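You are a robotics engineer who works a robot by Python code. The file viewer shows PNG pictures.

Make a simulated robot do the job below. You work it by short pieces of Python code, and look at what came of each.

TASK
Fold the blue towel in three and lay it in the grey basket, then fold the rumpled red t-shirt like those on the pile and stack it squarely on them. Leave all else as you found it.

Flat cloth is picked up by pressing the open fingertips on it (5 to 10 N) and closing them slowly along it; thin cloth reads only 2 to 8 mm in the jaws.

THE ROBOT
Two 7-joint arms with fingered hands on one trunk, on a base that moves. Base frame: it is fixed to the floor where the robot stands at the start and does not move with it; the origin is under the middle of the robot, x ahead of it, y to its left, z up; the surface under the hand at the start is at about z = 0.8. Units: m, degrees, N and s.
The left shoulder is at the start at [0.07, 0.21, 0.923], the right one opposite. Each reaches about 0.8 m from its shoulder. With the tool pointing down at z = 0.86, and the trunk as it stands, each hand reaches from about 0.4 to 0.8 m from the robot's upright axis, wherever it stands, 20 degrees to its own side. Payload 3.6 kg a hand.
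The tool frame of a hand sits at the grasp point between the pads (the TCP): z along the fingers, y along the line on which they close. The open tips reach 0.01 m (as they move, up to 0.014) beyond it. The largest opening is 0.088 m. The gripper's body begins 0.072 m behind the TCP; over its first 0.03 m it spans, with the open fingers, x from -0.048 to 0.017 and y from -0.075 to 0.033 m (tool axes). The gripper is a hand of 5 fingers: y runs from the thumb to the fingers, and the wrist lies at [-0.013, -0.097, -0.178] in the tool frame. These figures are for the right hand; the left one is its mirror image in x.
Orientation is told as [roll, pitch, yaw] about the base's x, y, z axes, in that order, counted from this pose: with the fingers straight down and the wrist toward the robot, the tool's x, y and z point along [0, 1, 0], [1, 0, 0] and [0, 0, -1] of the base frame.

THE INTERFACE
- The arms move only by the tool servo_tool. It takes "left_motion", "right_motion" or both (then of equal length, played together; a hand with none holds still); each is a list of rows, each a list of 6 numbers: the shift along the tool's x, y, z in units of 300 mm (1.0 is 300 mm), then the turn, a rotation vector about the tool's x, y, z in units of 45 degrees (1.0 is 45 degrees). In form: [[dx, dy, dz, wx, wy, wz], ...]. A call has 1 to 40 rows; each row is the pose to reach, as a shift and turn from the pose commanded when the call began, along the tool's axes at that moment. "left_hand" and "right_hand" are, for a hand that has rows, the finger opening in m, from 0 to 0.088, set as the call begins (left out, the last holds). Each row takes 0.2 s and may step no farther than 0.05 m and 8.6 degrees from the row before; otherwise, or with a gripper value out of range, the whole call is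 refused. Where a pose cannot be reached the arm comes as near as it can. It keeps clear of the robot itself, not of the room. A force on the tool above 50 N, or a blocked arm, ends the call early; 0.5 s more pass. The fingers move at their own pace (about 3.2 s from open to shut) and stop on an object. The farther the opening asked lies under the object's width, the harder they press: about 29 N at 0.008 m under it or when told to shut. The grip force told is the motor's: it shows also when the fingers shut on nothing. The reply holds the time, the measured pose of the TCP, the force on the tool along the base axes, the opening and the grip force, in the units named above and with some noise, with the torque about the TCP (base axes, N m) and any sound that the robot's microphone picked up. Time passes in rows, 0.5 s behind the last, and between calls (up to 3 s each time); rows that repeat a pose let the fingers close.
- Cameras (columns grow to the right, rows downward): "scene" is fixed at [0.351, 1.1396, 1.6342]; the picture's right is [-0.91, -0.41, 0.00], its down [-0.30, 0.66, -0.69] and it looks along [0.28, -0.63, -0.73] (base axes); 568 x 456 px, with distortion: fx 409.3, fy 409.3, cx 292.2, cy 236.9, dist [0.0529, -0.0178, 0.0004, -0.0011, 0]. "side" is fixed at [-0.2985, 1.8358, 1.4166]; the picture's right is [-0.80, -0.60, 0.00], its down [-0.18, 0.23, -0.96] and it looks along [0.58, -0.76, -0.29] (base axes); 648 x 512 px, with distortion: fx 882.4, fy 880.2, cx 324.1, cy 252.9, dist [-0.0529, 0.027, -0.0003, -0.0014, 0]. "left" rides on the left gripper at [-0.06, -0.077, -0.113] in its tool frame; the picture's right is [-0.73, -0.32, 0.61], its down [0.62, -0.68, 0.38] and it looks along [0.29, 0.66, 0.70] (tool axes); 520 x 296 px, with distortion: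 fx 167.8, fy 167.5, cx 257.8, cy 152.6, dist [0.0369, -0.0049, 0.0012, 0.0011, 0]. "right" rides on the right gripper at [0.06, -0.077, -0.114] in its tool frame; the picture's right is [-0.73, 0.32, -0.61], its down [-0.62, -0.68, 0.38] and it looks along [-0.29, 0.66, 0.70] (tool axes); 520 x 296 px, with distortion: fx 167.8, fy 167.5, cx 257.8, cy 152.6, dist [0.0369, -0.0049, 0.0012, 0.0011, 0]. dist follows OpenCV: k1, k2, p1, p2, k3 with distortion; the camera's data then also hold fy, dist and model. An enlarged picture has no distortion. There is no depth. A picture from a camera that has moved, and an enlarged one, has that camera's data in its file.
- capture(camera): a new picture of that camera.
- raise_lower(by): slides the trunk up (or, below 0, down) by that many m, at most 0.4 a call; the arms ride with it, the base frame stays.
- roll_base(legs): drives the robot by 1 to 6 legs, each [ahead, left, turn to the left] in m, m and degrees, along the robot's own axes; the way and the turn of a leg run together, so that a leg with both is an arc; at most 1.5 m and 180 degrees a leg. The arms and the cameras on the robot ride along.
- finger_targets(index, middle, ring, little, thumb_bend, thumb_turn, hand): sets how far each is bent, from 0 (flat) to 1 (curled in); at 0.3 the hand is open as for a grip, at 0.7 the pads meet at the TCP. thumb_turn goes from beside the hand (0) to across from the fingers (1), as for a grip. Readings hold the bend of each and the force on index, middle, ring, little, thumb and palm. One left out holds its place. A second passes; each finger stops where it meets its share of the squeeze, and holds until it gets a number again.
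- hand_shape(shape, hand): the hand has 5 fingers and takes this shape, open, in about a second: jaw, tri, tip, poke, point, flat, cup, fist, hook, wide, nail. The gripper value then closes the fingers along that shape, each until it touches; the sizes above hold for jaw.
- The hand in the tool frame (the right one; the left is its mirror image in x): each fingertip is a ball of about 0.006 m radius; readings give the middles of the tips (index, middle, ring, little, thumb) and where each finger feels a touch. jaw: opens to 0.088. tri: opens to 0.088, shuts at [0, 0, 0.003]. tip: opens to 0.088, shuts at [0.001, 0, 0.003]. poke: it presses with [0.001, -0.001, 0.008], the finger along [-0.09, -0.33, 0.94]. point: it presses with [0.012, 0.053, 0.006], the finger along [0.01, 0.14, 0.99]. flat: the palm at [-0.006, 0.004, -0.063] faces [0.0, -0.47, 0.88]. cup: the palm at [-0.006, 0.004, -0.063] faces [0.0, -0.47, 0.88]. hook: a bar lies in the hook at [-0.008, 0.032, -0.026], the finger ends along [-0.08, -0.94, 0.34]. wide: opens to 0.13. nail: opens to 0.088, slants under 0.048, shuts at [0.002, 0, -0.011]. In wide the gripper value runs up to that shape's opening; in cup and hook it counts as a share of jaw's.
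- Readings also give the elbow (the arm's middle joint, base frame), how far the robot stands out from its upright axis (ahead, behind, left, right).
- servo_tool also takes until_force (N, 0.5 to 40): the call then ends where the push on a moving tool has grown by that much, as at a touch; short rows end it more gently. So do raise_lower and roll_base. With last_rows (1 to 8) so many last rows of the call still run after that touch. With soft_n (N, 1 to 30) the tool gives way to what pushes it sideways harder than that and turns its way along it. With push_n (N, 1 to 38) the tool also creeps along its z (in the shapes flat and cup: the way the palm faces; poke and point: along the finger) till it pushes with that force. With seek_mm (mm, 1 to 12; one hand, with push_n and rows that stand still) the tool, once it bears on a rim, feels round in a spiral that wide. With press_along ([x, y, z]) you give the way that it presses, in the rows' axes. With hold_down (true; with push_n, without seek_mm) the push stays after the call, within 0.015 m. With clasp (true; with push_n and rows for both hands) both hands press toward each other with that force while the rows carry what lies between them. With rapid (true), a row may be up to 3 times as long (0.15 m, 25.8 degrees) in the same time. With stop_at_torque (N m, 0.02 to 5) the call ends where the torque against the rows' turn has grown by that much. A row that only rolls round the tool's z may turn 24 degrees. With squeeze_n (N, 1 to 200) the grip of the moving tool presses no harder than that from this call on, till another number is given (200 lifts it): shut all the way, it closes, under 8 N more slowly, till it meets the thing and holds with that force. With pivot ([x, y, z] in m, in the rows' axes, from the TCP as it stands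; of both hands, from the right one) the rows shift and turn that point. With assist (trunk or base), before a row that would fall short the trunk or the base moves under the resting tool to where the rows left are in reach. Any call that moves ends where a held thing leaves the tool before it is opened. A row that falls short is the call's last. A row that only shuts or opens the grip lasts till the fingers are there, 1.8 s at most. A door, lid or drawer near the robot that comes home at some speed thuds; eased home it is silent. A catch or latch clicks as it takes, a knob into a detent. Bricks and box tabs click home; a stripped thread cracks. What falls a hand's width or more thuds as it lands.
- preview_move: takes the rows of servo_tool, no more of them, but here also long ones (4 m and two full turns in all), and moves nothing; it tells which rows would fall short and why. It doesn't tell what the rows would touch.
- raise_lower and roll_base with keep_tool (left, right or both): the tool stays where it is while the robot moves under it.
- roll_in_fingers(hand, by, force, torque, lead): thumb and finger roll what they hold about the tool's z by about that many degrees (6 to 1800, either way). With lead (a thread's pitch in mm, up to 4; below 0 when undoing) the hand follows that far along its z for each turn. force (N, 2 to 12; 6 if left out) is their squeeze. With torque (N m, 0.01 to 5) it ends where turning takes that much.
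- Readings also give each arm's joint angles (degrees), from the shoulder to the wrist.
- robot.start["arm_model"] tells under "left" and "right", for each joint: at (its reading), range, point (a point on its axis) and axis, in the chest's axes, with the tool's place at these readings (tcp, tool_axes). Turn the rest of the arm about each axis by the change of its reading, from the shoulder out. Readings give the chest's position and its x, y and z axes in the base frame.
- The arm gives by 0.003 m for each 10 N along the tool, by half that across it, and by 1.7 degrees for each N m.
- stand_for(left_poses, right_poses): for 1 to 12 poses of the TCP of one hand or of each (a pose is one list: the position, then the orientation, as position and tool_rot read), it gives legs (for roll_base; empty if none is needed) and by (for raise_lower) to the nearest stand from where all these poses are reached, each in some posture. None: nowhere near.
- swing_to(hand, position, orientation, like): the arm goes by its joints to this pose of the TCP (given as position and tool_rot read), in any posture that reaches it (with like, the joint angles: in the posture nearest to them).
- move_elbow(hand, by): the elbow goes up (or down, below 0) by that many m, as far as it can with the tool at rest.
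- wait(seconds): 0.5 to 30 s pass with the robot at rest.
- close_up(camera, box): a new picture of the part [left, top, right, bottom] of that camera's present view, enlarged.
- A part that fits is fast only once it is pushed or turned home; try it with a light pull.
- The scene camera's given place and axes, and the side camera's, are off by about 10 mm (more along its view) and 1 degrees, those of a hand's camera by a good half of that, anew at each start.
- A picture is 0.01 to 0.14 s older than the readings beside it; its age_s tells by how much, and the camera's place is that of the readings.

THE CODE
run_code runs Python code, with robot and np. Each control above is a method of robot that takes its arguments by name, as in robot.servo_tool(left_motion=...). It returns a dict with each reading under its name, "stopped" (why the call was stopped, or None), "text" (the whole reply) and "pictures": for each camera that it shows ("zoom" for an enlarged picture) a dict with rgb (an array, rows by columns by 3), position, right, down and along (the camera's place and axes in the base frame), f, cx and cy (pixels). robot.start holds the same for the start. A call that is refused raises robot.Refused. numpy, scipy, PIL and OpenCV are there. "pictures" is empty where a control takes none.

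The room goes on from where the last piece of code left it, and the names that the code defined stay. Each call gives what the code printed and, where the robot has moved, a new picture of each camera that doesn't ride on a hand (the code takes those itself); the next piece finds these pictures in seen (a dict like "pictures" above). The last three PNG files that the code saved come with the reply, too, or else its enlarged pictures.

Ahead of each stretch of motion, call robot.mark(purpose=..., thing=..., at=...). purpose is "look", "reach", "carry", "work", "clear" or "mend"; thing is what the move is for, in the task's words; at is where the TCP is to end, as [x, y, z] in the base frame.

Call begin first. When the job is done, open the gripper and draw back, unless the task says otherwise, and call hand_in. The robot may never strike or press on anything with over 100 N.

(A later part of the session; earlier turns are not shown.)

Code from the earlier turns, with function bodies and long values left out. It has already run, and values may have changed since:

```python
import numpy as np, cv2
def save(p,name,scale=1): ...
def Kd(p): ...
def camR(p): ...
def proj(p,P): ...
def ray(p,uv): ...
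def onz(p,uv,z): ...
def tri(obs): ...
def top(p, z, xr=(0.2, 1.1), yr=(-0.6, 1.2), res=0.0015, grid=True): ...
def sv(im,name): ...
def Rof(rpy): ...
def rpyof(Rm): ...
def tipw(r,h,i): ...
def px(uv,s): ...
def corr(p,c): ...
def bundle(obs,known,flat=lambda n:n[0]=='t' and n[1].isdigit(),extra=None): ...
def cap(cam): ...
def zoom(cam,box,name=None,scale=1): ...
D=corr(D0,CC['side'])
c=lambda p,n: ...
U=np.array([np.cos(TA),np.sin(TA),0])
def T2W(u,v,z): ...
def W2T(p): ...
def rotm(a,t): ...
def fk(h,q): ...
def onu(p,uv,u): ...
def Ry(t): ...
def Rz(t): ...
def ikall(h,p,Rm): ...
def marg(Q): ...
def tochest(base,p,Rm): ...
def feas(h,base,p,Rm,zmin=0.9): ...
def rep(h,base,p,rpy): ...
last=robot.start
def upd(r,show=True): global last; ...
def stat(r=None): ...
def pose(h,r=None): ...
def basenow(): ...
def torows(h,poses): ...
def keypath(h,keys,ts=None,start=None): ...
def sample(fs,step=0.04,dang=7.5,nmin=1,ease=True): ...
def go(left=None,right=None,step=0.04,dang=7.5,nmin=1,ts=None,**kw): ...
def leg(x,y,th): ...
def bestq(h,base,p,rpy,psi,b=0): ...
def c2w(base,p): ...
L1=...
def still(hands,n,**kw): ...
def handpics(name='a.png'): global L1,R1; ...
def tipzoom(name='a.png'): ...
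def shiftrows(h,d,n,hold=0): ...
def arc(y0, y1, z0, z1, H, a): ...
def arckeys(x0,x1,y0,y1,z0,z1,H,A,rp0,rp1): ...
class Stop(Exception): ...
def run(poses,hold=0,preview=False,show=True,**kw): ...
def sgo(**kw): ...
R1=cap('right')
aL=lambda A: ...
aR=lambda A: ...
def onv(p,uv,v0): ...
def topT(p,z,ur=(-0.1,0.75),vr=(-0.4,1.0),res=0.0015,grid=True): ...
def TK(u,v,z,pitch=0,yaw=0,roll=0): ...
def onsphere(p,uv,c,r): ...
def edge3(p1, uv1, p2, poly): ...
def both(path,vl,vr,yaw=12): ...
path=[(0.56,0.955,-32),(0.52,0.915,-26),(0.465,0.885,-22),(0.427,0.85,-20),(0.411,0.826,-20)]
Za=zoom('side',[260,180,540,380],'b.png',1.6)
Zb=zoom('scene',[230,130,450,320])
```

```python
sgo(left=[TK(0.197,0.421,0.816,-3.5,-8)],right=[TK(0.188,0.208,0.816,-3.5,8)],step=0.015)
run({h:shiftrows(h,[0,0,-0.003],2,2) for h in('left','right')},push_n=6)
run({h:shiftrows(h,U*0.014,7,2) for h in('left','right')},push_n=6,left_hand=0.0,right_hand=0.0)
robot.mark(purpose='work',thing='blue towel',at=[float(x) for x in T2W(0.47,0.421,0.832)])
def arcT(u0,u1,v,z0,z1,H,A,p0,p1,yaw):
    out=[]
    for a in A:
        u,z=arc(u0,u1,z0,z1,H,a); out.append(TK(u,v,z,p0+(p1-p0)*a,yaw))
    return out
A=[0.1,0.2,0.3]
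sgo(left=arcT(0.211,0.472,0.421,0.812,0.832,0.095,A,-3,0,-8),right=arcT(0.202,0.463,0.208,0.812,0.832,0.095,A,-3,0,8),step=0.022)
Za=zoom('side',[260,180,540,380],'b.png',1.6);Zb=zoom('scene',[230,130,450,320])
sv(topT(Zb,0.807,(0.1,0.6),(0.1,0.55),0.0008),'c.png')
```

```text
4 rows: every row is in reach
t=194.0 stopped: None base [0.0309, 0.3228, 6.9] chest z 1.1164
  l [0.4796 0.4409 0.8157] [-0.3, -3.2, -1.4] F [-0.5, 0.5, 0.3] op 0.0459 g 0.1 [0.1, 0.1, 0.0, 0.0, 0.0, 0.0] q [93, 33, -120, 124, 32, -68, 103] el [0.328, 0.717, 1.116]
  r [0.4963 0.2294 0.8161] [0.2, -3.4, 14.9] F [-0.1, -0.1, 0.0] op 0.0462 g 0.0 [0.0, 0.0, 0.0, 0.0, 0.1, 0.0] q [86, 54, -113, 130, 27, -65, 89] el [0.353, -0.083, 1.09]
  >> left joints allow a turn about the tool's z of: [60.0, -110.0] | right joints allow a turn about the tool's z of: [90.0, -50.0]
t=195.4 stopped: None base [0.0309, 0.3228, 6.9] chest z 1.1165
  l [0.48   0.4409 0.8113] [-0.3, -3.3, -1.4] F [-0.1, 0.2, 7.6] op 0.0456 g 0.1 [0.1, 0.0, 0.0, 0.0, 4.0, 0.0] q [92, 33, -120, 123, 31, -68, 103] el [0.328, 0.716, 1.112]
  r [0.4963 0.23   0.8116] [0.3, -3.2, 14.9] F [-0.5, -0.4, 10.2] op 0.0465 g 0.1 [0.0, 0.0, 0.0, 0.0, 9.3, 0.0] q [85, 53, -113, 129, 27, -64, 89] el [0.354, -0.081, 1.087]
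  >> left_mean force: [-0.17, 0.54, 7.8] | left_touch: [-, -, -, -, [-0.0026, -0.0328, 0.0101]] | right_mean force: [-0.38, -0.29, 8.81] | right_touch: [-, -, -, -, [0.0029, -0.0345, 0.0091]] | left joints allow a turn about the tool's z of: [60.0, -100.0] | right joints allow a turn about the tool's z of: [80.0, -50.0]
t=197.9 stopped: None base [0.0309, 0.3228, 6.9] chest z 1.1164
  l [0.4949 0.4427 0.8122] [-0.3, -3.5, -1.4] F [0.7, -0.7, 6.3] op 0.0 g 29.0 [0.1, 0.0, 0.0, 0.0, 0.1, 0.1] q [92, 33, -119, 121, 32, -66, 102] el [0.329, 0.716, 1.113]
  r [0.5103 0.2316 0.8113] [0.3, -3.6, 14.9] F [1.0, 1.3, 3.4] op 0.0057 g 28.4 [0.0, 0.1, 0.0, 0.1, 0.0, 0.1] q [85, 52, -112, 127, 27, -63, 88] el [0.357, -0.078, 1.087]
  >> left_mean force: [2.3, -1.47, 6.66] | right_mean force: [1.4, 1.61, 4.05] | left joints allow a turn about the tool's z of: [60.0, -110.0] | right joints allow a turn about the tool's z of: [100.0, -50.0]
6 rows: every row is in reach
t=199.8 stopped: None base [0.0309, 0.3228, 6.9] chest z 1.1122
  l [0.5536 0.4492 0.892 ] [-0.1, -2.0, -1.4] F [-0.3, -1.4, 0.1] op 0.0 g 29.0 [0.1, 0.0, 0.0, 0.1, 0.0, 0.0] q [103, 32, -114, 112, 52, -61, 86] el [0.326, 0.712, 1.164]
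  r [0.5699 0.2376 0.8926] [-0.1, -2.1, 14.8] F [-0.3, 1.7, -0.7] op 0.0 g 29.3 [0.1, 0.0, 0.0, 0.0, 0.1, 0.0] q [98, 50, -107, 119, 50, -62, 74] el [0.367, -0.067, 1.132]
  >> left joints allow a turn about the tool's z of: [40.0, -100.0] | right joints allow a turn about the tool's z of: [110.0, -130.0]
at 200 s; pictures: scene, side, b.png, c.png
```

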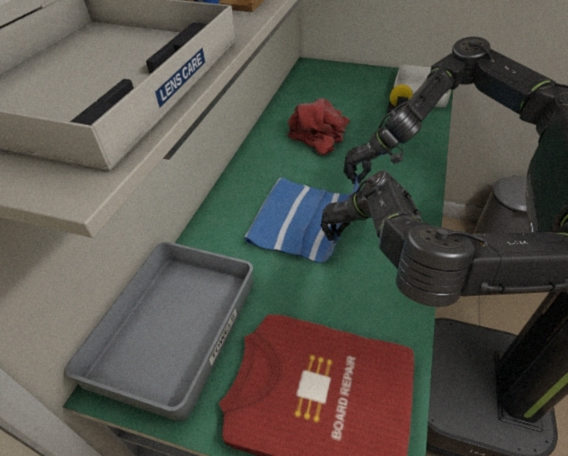

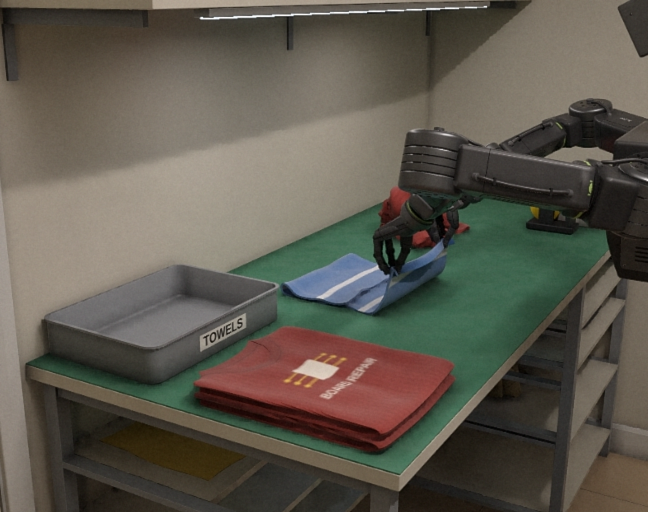

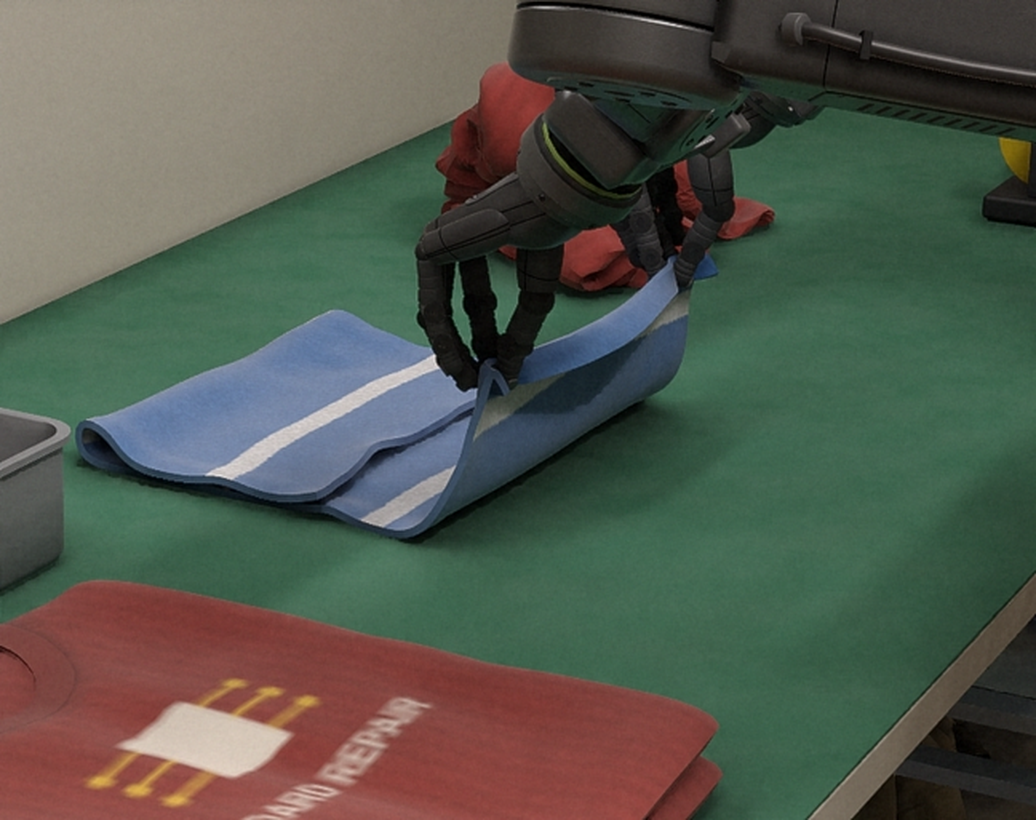

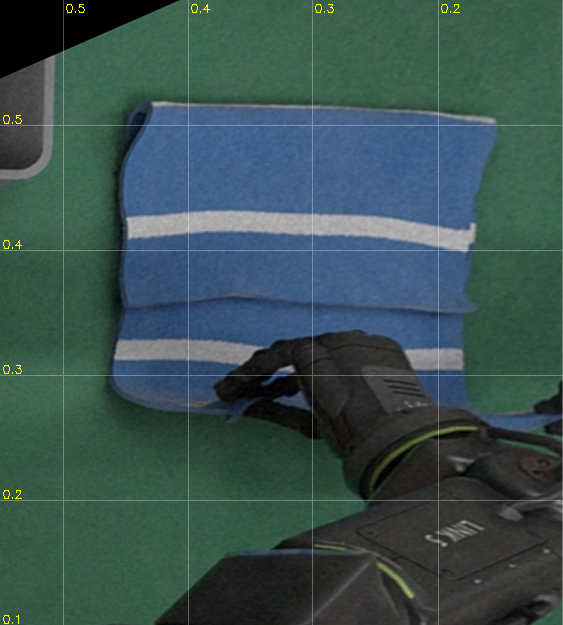

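```python
A=[0.4,0.5,0.6,0.7,0.8,0.9,1.0]
sgo(left=arcT(0.211,0.462,0.420,0.812,0.832,0.095,A,-3,-4,-8),right=arcT(0.202,0.452,0.208,0.812,0.832,0.095,A,-3,-4,8),step=0.022)
robot.mark(purpose='clear',thing='blue towel',at=[float(x) for x in T2W(0.45,0.42,0.87)])
run({'left':shiftrows('left',[0,0,0.004],7,0),'right':shiftrows('right',[0,0,0.004],7,0)},left_hand=0.046,right_hand=0.046)
sgo(left=[TK(0.462,0.42,0.868,-6,-8),TK(0.41,0.42,0.89,-8,-8)],right=[TK(0.452,0.208,0.868,-6,8),TK(0.40,0.208,0.89,-8,8)],step=0.03)
handpics()
Za=zoom('side',[250,210,450,350],'b.png',1.6);Zb=zoom('scene',[220,150,380,280])
sv(np.hstack([topT(x,0.815,(0.25,0.6),(0.1,0.55),0.0008) for x in(L1,R1,Zb)]),'c.png')
```

```text
12 rows: every row is in reach
t=202.9 stopped: None base [0.0309, 0.3228, 6.9] chest z 1.1138
  l [0.7441 0.4709 0.8314] [0.3, -3.6, -1.4] F [-0.8, -1.0, 0.6] op 0.0 g 29.0 [0.0, 0.0, 0.1, 0.0, 0.0, 0.0] q [87, 10, -110, 48, 72, -40, 46] el [0.376, 0.601, 1.086]
  r [0.7586 0.2585 0.8318] [-0.1, -3.8, 14.5] F [0.0, 1.7, 0.8] op 0.0 g 28.9 [0.0, 0.0, 0.0, 0.0, 0.1, 0.0] q [86, 25, -105, 60, 67, -39, 44] el [0.424, 0.055, 1.086]
  >> left joints allow a turn about the tool's z of: [20.0, -40.0] | right joints allow a turn about the tool's z of: [60.0, -40.0]
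t=206.2 stopped: None base [0.0309, 0.3228, 6.9] chest z 1.1138
  l [0.7434 0.4716 0.8353] [0.4, -3.7, -1.4] F [-0.1, 0.0, 0.5] op 0.0465 g 0.1 [0.0, 0.0, 0.0, 0.0, 0.0, 0.1] q [87, 10, -110, 49, 71, -40, 47] el [0.376, 0.604, 1.089]
  r [0.7593 0.2588 0.8349] [-0.1, -3.7, 14.5] F [-0.1, 0.1, 0.0] op 0.0456 g 0.0 [0.1, 0.0, 0.1, 0.0, 0.0, 0.0] q [86, 25, -105, 60, 67, -40, 44] el [0.425, 0.055, 1.087]
  >> left joints allow a turn about the tool's z of: [20.0, -40.0] | right joints allow a turn about the tool's z of: [60.0, -40.0]
5 rows: every row is in reach
t=207.8 stopped: None base [0.0309, 0.3228, 6.9] chest z 1.1134
  l [0.6917 0.4646 0.8903] [-0.1, -8.2, -1.3] F [-0.2, 0.0, 0.7] op 0.0459 g 0.0 [0.0, 0.1, 0.0, 0.0, 0.0, 0.0] q [98, 22, -114, 79, 56, -46, 71] el [0.356, 0.664, 1.143]
  r [0.7061 0.2526 0.8905] [0.1, -8.2, 14.7] F [0.5, 0.4, -0.2] op 0.0456 g 0.0 [0.0, 0.0, 0.0, 0.0, 0.0, 0.1] q [93, 37, -106, 87, 54, -47, 61] el [0.404, -0.008, 1.121]
  >> left joints allow a turn about the tool's z of: [20.0, -80.0] | right joints allow a turn about the tool's z of: [90.0, -20.0]
at 208 s; pictures: scene, side, a.png, b.png, c.png
```

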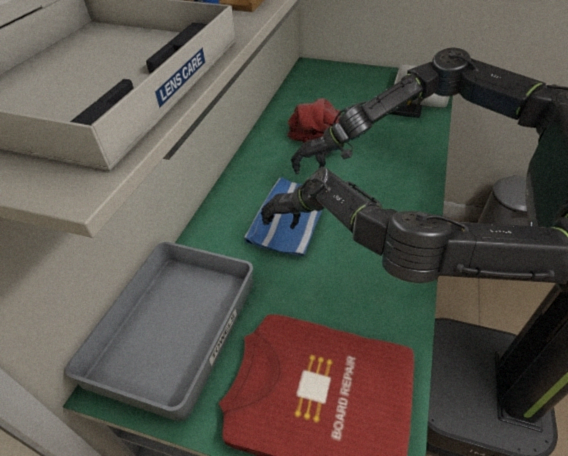

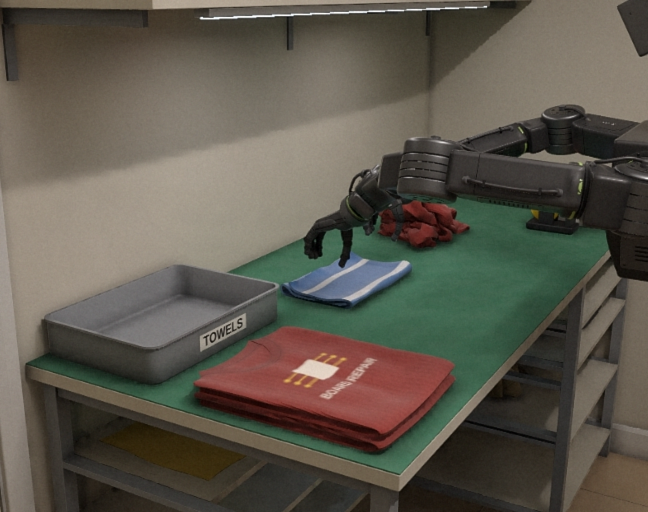

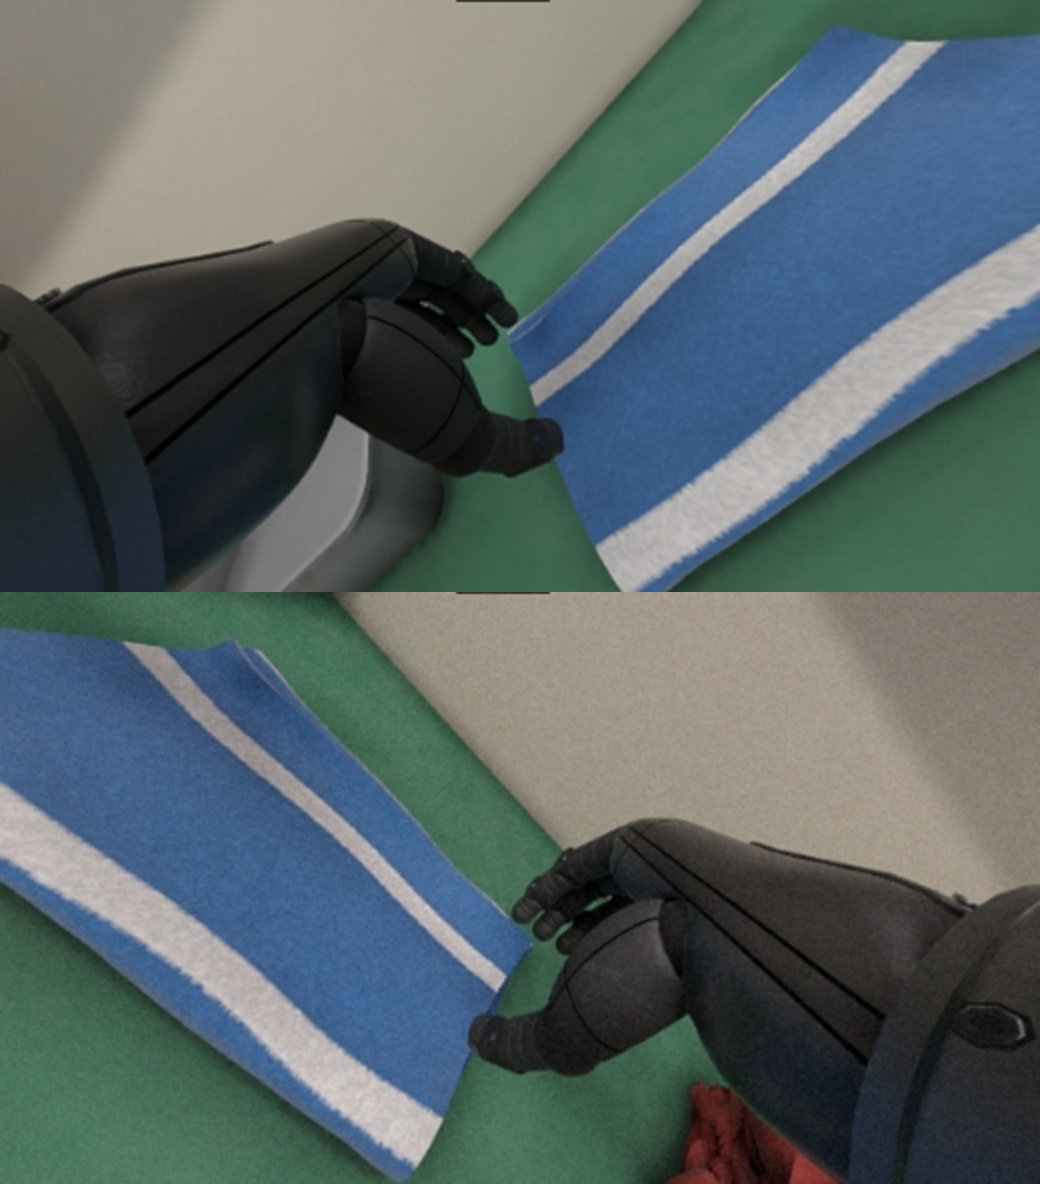

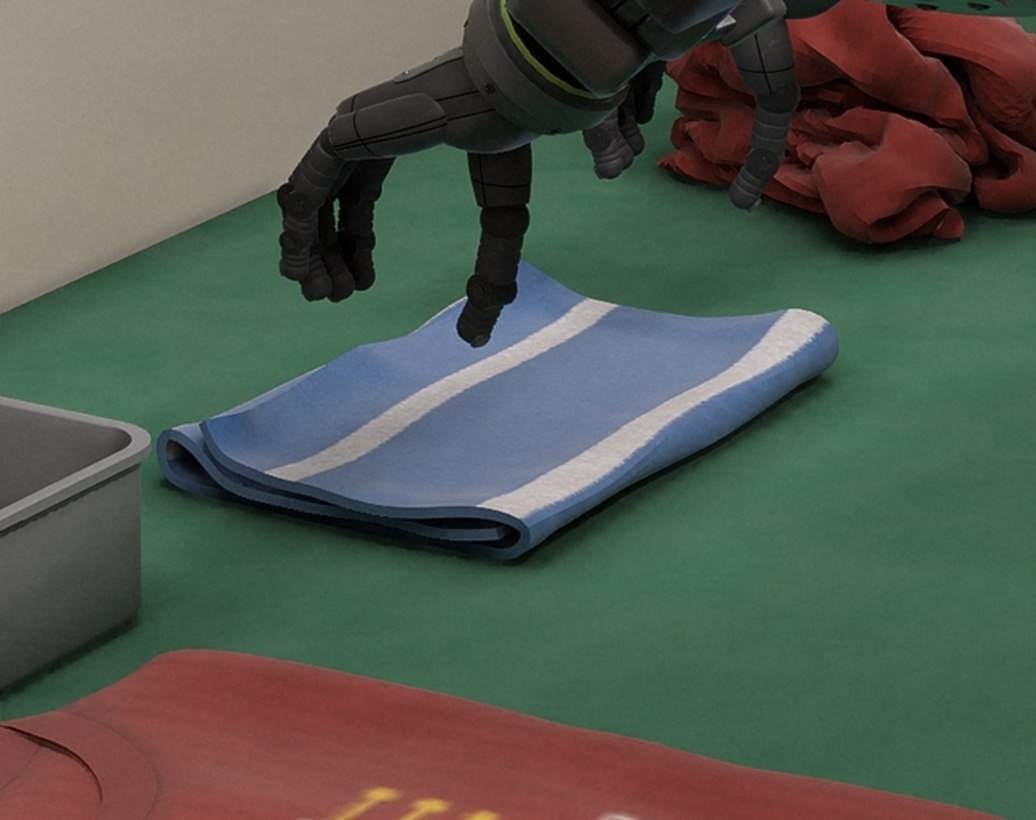

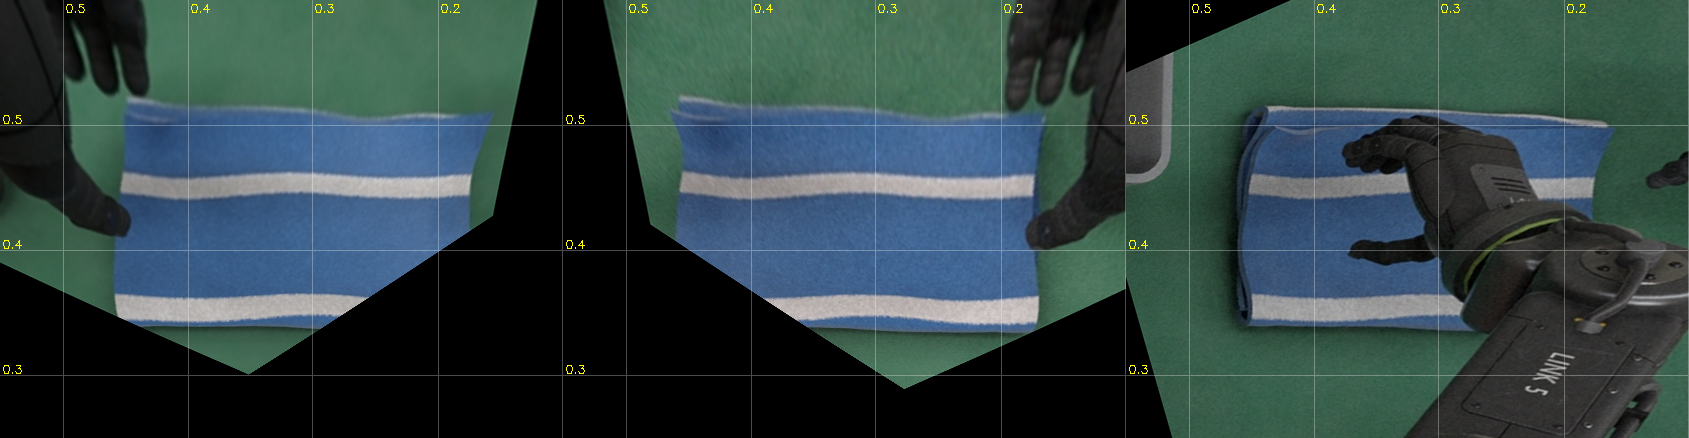

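```python
robot.mark(purpose='reach',thing='blue towel',at=[float(x) for x in T2W(0.359,0.418,0.816)])
sgo(left=[TK(0.365,0.418,0.86,-11,-8),TK(0.358,0.417,0.819,-11,-8)],right=[TK(0.36,0.212,0.86,-11,8),TK(0.353,0.213,0.819,-11,8)],step=0.025,left_hand=0.062,right_hand=0.062)
run({h:shiftrows(h,[0,0,-0.002],2,2) for h in('left','right')},push_n=6)
run({h:shiftrows(h,U*0.012,10,3) for h in('left','right')},push_n=6,left_hand=0.0,right_hand=0.0)
handpics()
Za=zoom('side',[250,210,450,350],'b.png',1.6)
Sx=zoom('scene',[480,150,568,300]);Dx=zoom('side',[560,150,648,300])
sv(np.vstack([cv2.resize(x['rgb'],(568,453)) for x in(Sx,Dx)]),'c.png')
```

```text
5 rows: every row is in reach
t=210.2 stopped: None base [0.0309, 0.3228, 6.9] chest z 1.1153
  l [0.6412 0.4557 0.8186] [-0.2, -10.9, -1.2] F [-0.5, -0.1, 1.2] op 0.0603 g 0.1 [0.0, 0.0, 0.0, 0.0, 0.0, 0.0] q [90, 26, -115, 91, 34, -50, 90] el [0.349, 0.682, 1.101]
  r [0.6593 0.2526 0.8189] [0.0, -10.8, 15.0] F [0.0, 0.3, 0.0] op 0.0591 g 0.1 [0.0, 0.0, 0.0, 0.1, 0.0, 0.1] q [83, 41, -105, 97, 32, -48, 77] el [0.392, -0.028, 1.077]
  >> left joints allow a turn about the tool's z of: [40.0, -100.0] | right joints allow a turn about the tool's z of: [110.0, -30.0]
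t=211.6 stopped: None base [0.0309, 0.3228, 6.9] chest z 1.1154
  l [0.6413 0.4559 0.8164] [-0.3, -10.7, -1.2] F [-0.6, 0.2, 6.2] op 0.0603 g 0.0 [0.0, 0.1, 0.1, 0.0, 5.1, 0.1] q [89, 25, -115, 90, 34, -49, 89] el [0.349, 0.681, 1.099]
  r [0.6596 0.253  0.8167] [0.0, -10.5, 15.0] F [-0.1, 0.3, 7.2] op 0.063 g 0.1 [0.0, 0.0, 0.1, 0.1, 7.4, 0.1] q [82, 41, -105, 96, 32, -47, 76] el [0.392, -0.025, 1.075]
  >> left_mean force: [-0.59, 0.19, 4.4] | left_touch: [-, -, -, -, [-0.003, -0.0423, 0.0087]] | right_mean force: [-0.24, -0.34, 7.82] | right_touch: [-, -, -, -, [0.0038, -0.0423, 0.0092]] | left joints allow a turn about the tool's z of: [40.0, -100.0] | right joints allow a turn about the tool's z of: [110.0, -30.0]
t=214.9 stopped: None base [0.0309, 0.3228, 6.9] chest z 1.1154
  l [0.6547 0.4569 0.8169] [-0.2, -11.3, -1.3] F [1.7, -0.3, 7.1] op 0.0066 g 29.0 [0.0, 0.1, 0.1, 0.1, 0.1, 0.0] q [89, 24, -114, 87, 34, -48, 88] el [0.352, 0.676, 1.097]
  r [0.6726 0.2555 0.8158] [-0.1, -11.2, 15.1] F [2.4, 2.4, 7.3] op 0.0057 g 28.7 [0.1, 0.0, 0.1, 0.0, 0.0, 0.0] q [82, 39, -105, 93, 32, -46, 75] el [0.396, -0.019, 1.073]
  >> left_mean force: [2.21, -1.75, 7.26] | right_mean force: [2.28, 3.02, 7.08] | left joints allow a turn about the tool's z of: [40.0, -100.0] | right joints allow a turn about the tool's z of: [110.0, -30.0]
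at 215 s; pictures: scene, side, a.png, b.png, c.png
```

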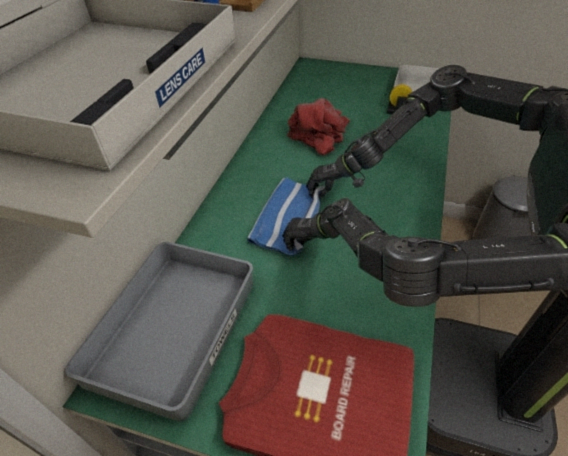

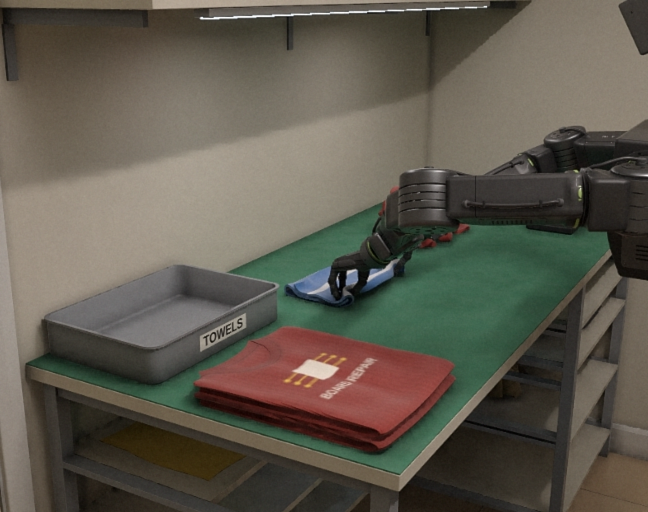

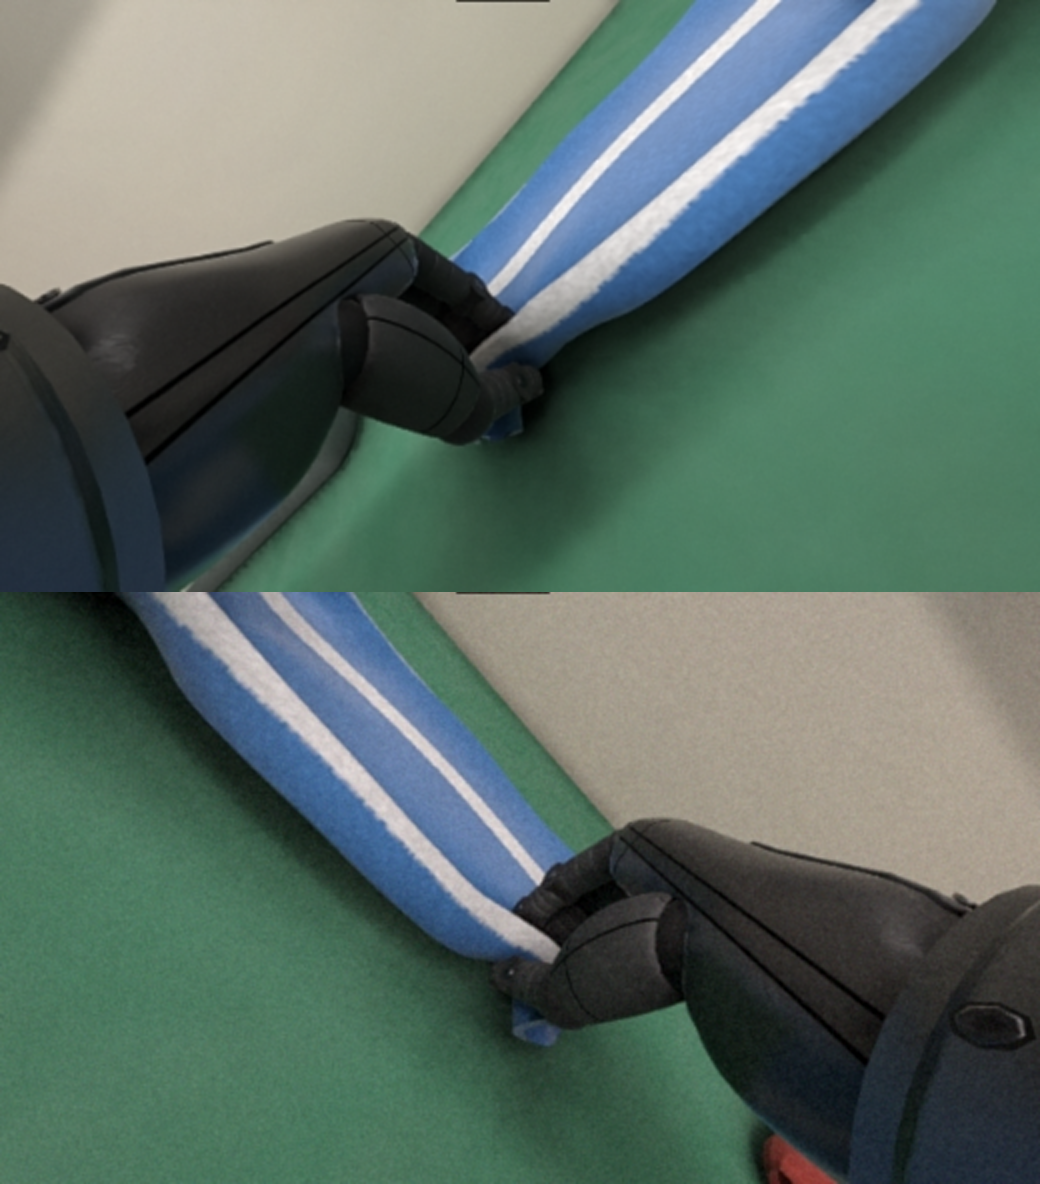

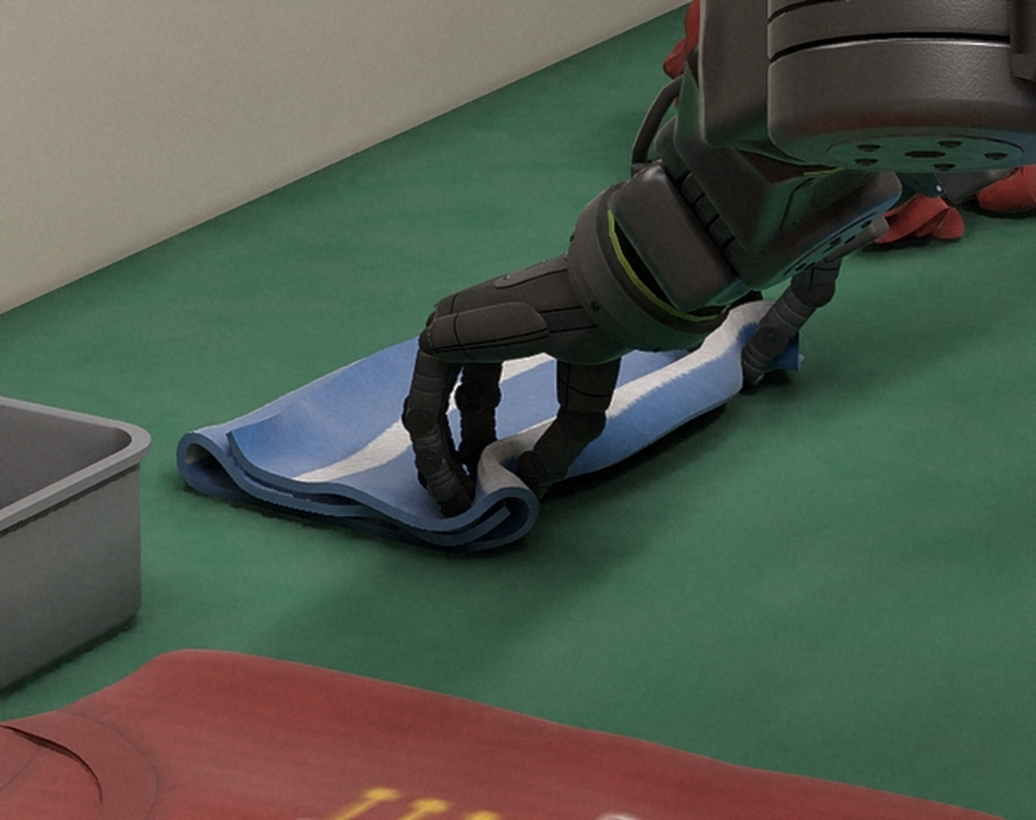

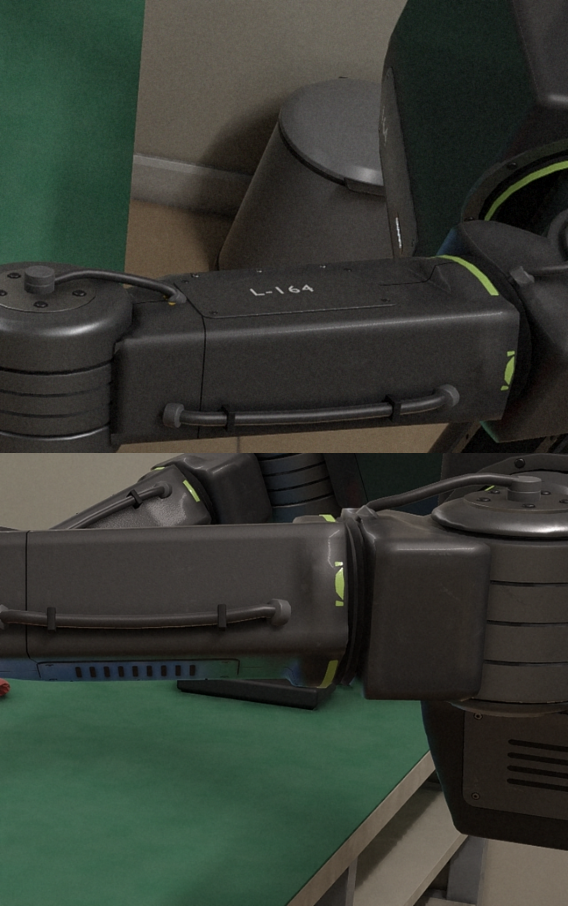

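```python
for dv in(0.08,0.12,0.16): print('chest corner',onv(D,[(620,276),(607,240)],0.356+dv))
robot.mark(purpose='carry',thing='blue towel',at=[float(x) for x in T2W(0.505,0.84,0.825)])
sgo(left=[TK(0.385,0.417,0.87,-20,-8),TK(0.44,0.43,0.96,-35,-8),TK(0.47,0.51,1.05,-40,-8)],right=[TK(0.381,0.213,0.87,-20,8),TK(0.438,0.226,0.96,-35,8),TK(0.47,0.306,1.05,-40,8)],step=0.03)
handpics()
Za=zoom('side',[180,120,420,330],'b.png',1.6)
```

```text
chest corner [[-0.1576  0.436   0.9521]
 [-0.1302  0.436   1.0112]]
chest corner [[-0.1646  0.476   0.9648]
 [-0.138   0.476   1.0222]]
chest corner [[-0.1717  0.516   0.9775]
 [-0.1458  0.516   1.0333]]
11 rows: every row is in reach
t=218.0 stopped: None base [0.0309, 0.3228, 6.9] chest z 1.1142
  l [0.7417 0.5613 1.0464] [0.4, -39.4, -1.5] F [0.2, -2.8, 1.6] op 0.0 g 29.7 [0.1, 0.0, 0.0, 0.0, 0.0, 0.0] q [104, 38, -109, 86, 21, -37, 88] el [0.308, 0.736, 1.166]
  r [0.7664 0.3584 1.0455] [0.4, -39.6, 14.3] F [0.3, 2.9, 0.0] op 0.0039 g 29.4 [0.1, 0.0, 0.0, 0.0, 0.1, 0.1] q [92, 25, -92, 82, 19, -49, 80] el [0.425, 0.052, 1.126]
  >> left joints allow a turn about the tool's z of: [100.0, -120.0] | right joints allow a turn about the tool's z of: [100.0, -40.0]
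at 219 s; pictures: scene, side, a.png, b.png
```

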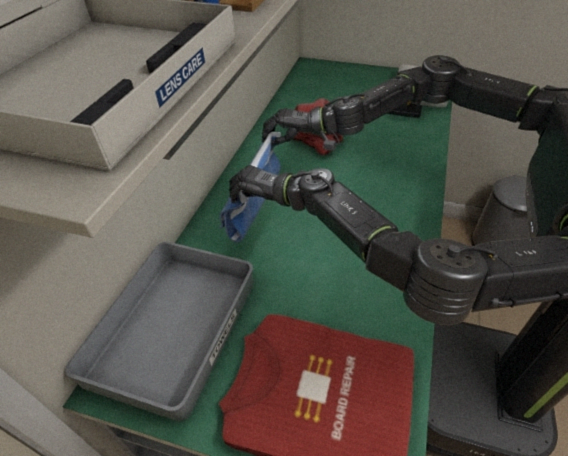

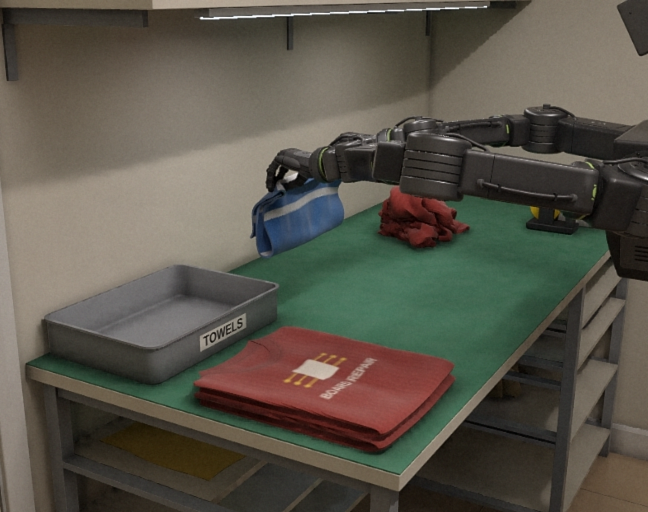

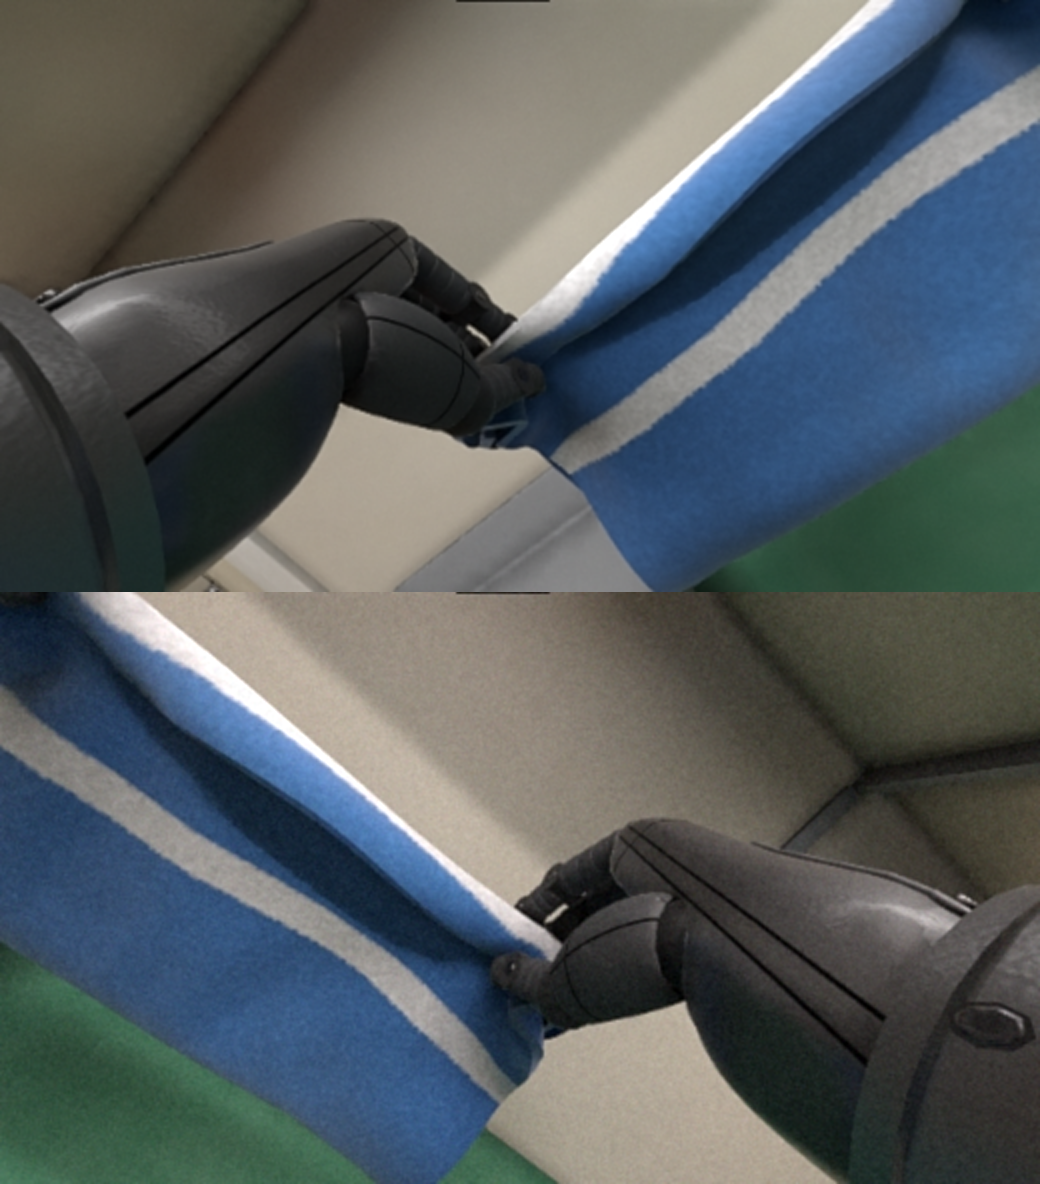

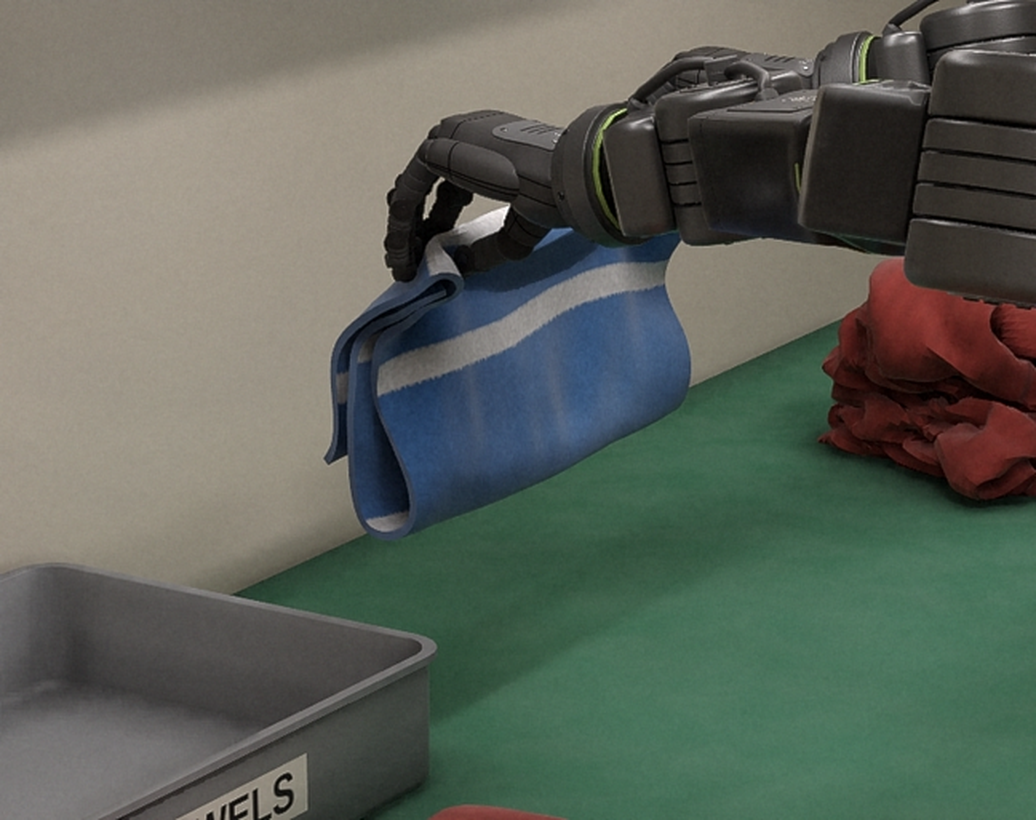

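```python
print('bottom',onv(Za,[px((385,538),1.6),px((327,462),1.6)],0.548))
bp=T2W(-0.17,0.60,0)
upd(robot.roll_base(legs=[leg(bp[0],bp[1],6.7)]))
print(W2T([*last['robot x, y, heading'][:2],0]),W2T(pose('left')[0]),W2T(pose('right')[0]))
sgo(left=[TK(0.60,0.82,1.04,-40,-8),TK(0.612,0.838,0.98,-40,-8)],right=[TK(0.597,0.617,1.04,-40,8),TK(0.608,0.635,0.98,-40,8)],step=0.025)
handpics()
Za=zoom('side',[20,170,300,390],'b.png',1.6);Zb=zoom('scene',[40,200,280,420],'c.png',1.6)
```

```text
bottom [[0.4798 0.548  0.9139]
 [0.5135 0.548  0.9479]]
t=224.7 stopped: None base [0.1015, 0.5766, 6.7] chest z 1.1142
  l [0.8086 0.8087 1.0465] [0.4, -39.5, -1.8] F [-0.4, -2.4, 1.3] op 0.0 g 28.7 [0.1, 0.1, 0.1, 0.1, 0.1, 0.1] q [104, 38, -109, 86, 21, -37, 88] el [0.376, 0.986, 1.166]
  r [0.8322 0.6057 1.0456] [0.3, -39.7, 14.0] F [-0.2, 2.7, -0.2] op 0.0039 g 28.5 [0.1, 0.0, 0.0, 0.1, 0.1, 0.1] q [92, 25, -92, 82, 19, -49, 80] el [0.489, 0.301, 1.126]
[-0.1636  0.5998  0.    ] [0.5657 0.7478 1.0465] [0.5655 0.5434 1.0456]
7 rows: every row is in reach
t=227.6 stopped: None base [0.1015, 0.5766, 6.7] chest z 1.1153
  l [0.8436 0.9026 0.9803] [0.0, -39.7, -1.3] F [-0.4, -0.5, 1.3] op 0.0 g 29.5 [0.0, 0.0, 0.0, 0.0, 0.0, 0.1] q [91, 40, -104, 68, 12, -20, 88] el [0.375, 0.994, 1.115]
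  r [0.8634 0.7013 0.9803] [-0.3, -39.8, 15.0] F [-0.4, 1.2, -0.1] op 0.0039 g 29.0 [0.1, 0.0, 0.1, 0.0, 0.1, 0.0] q [85, 4, -93, 53, 11, -41, 83] el [0.493, 0.417, 1.087]
  >> left joints allow a turn about the tool's z of: [60.0, -110.0] | right joints allow a turn about the tool's z of: [40.0, -50.0]
at 228 s; pictures: scene, side, a.png, b.png, c.png
```

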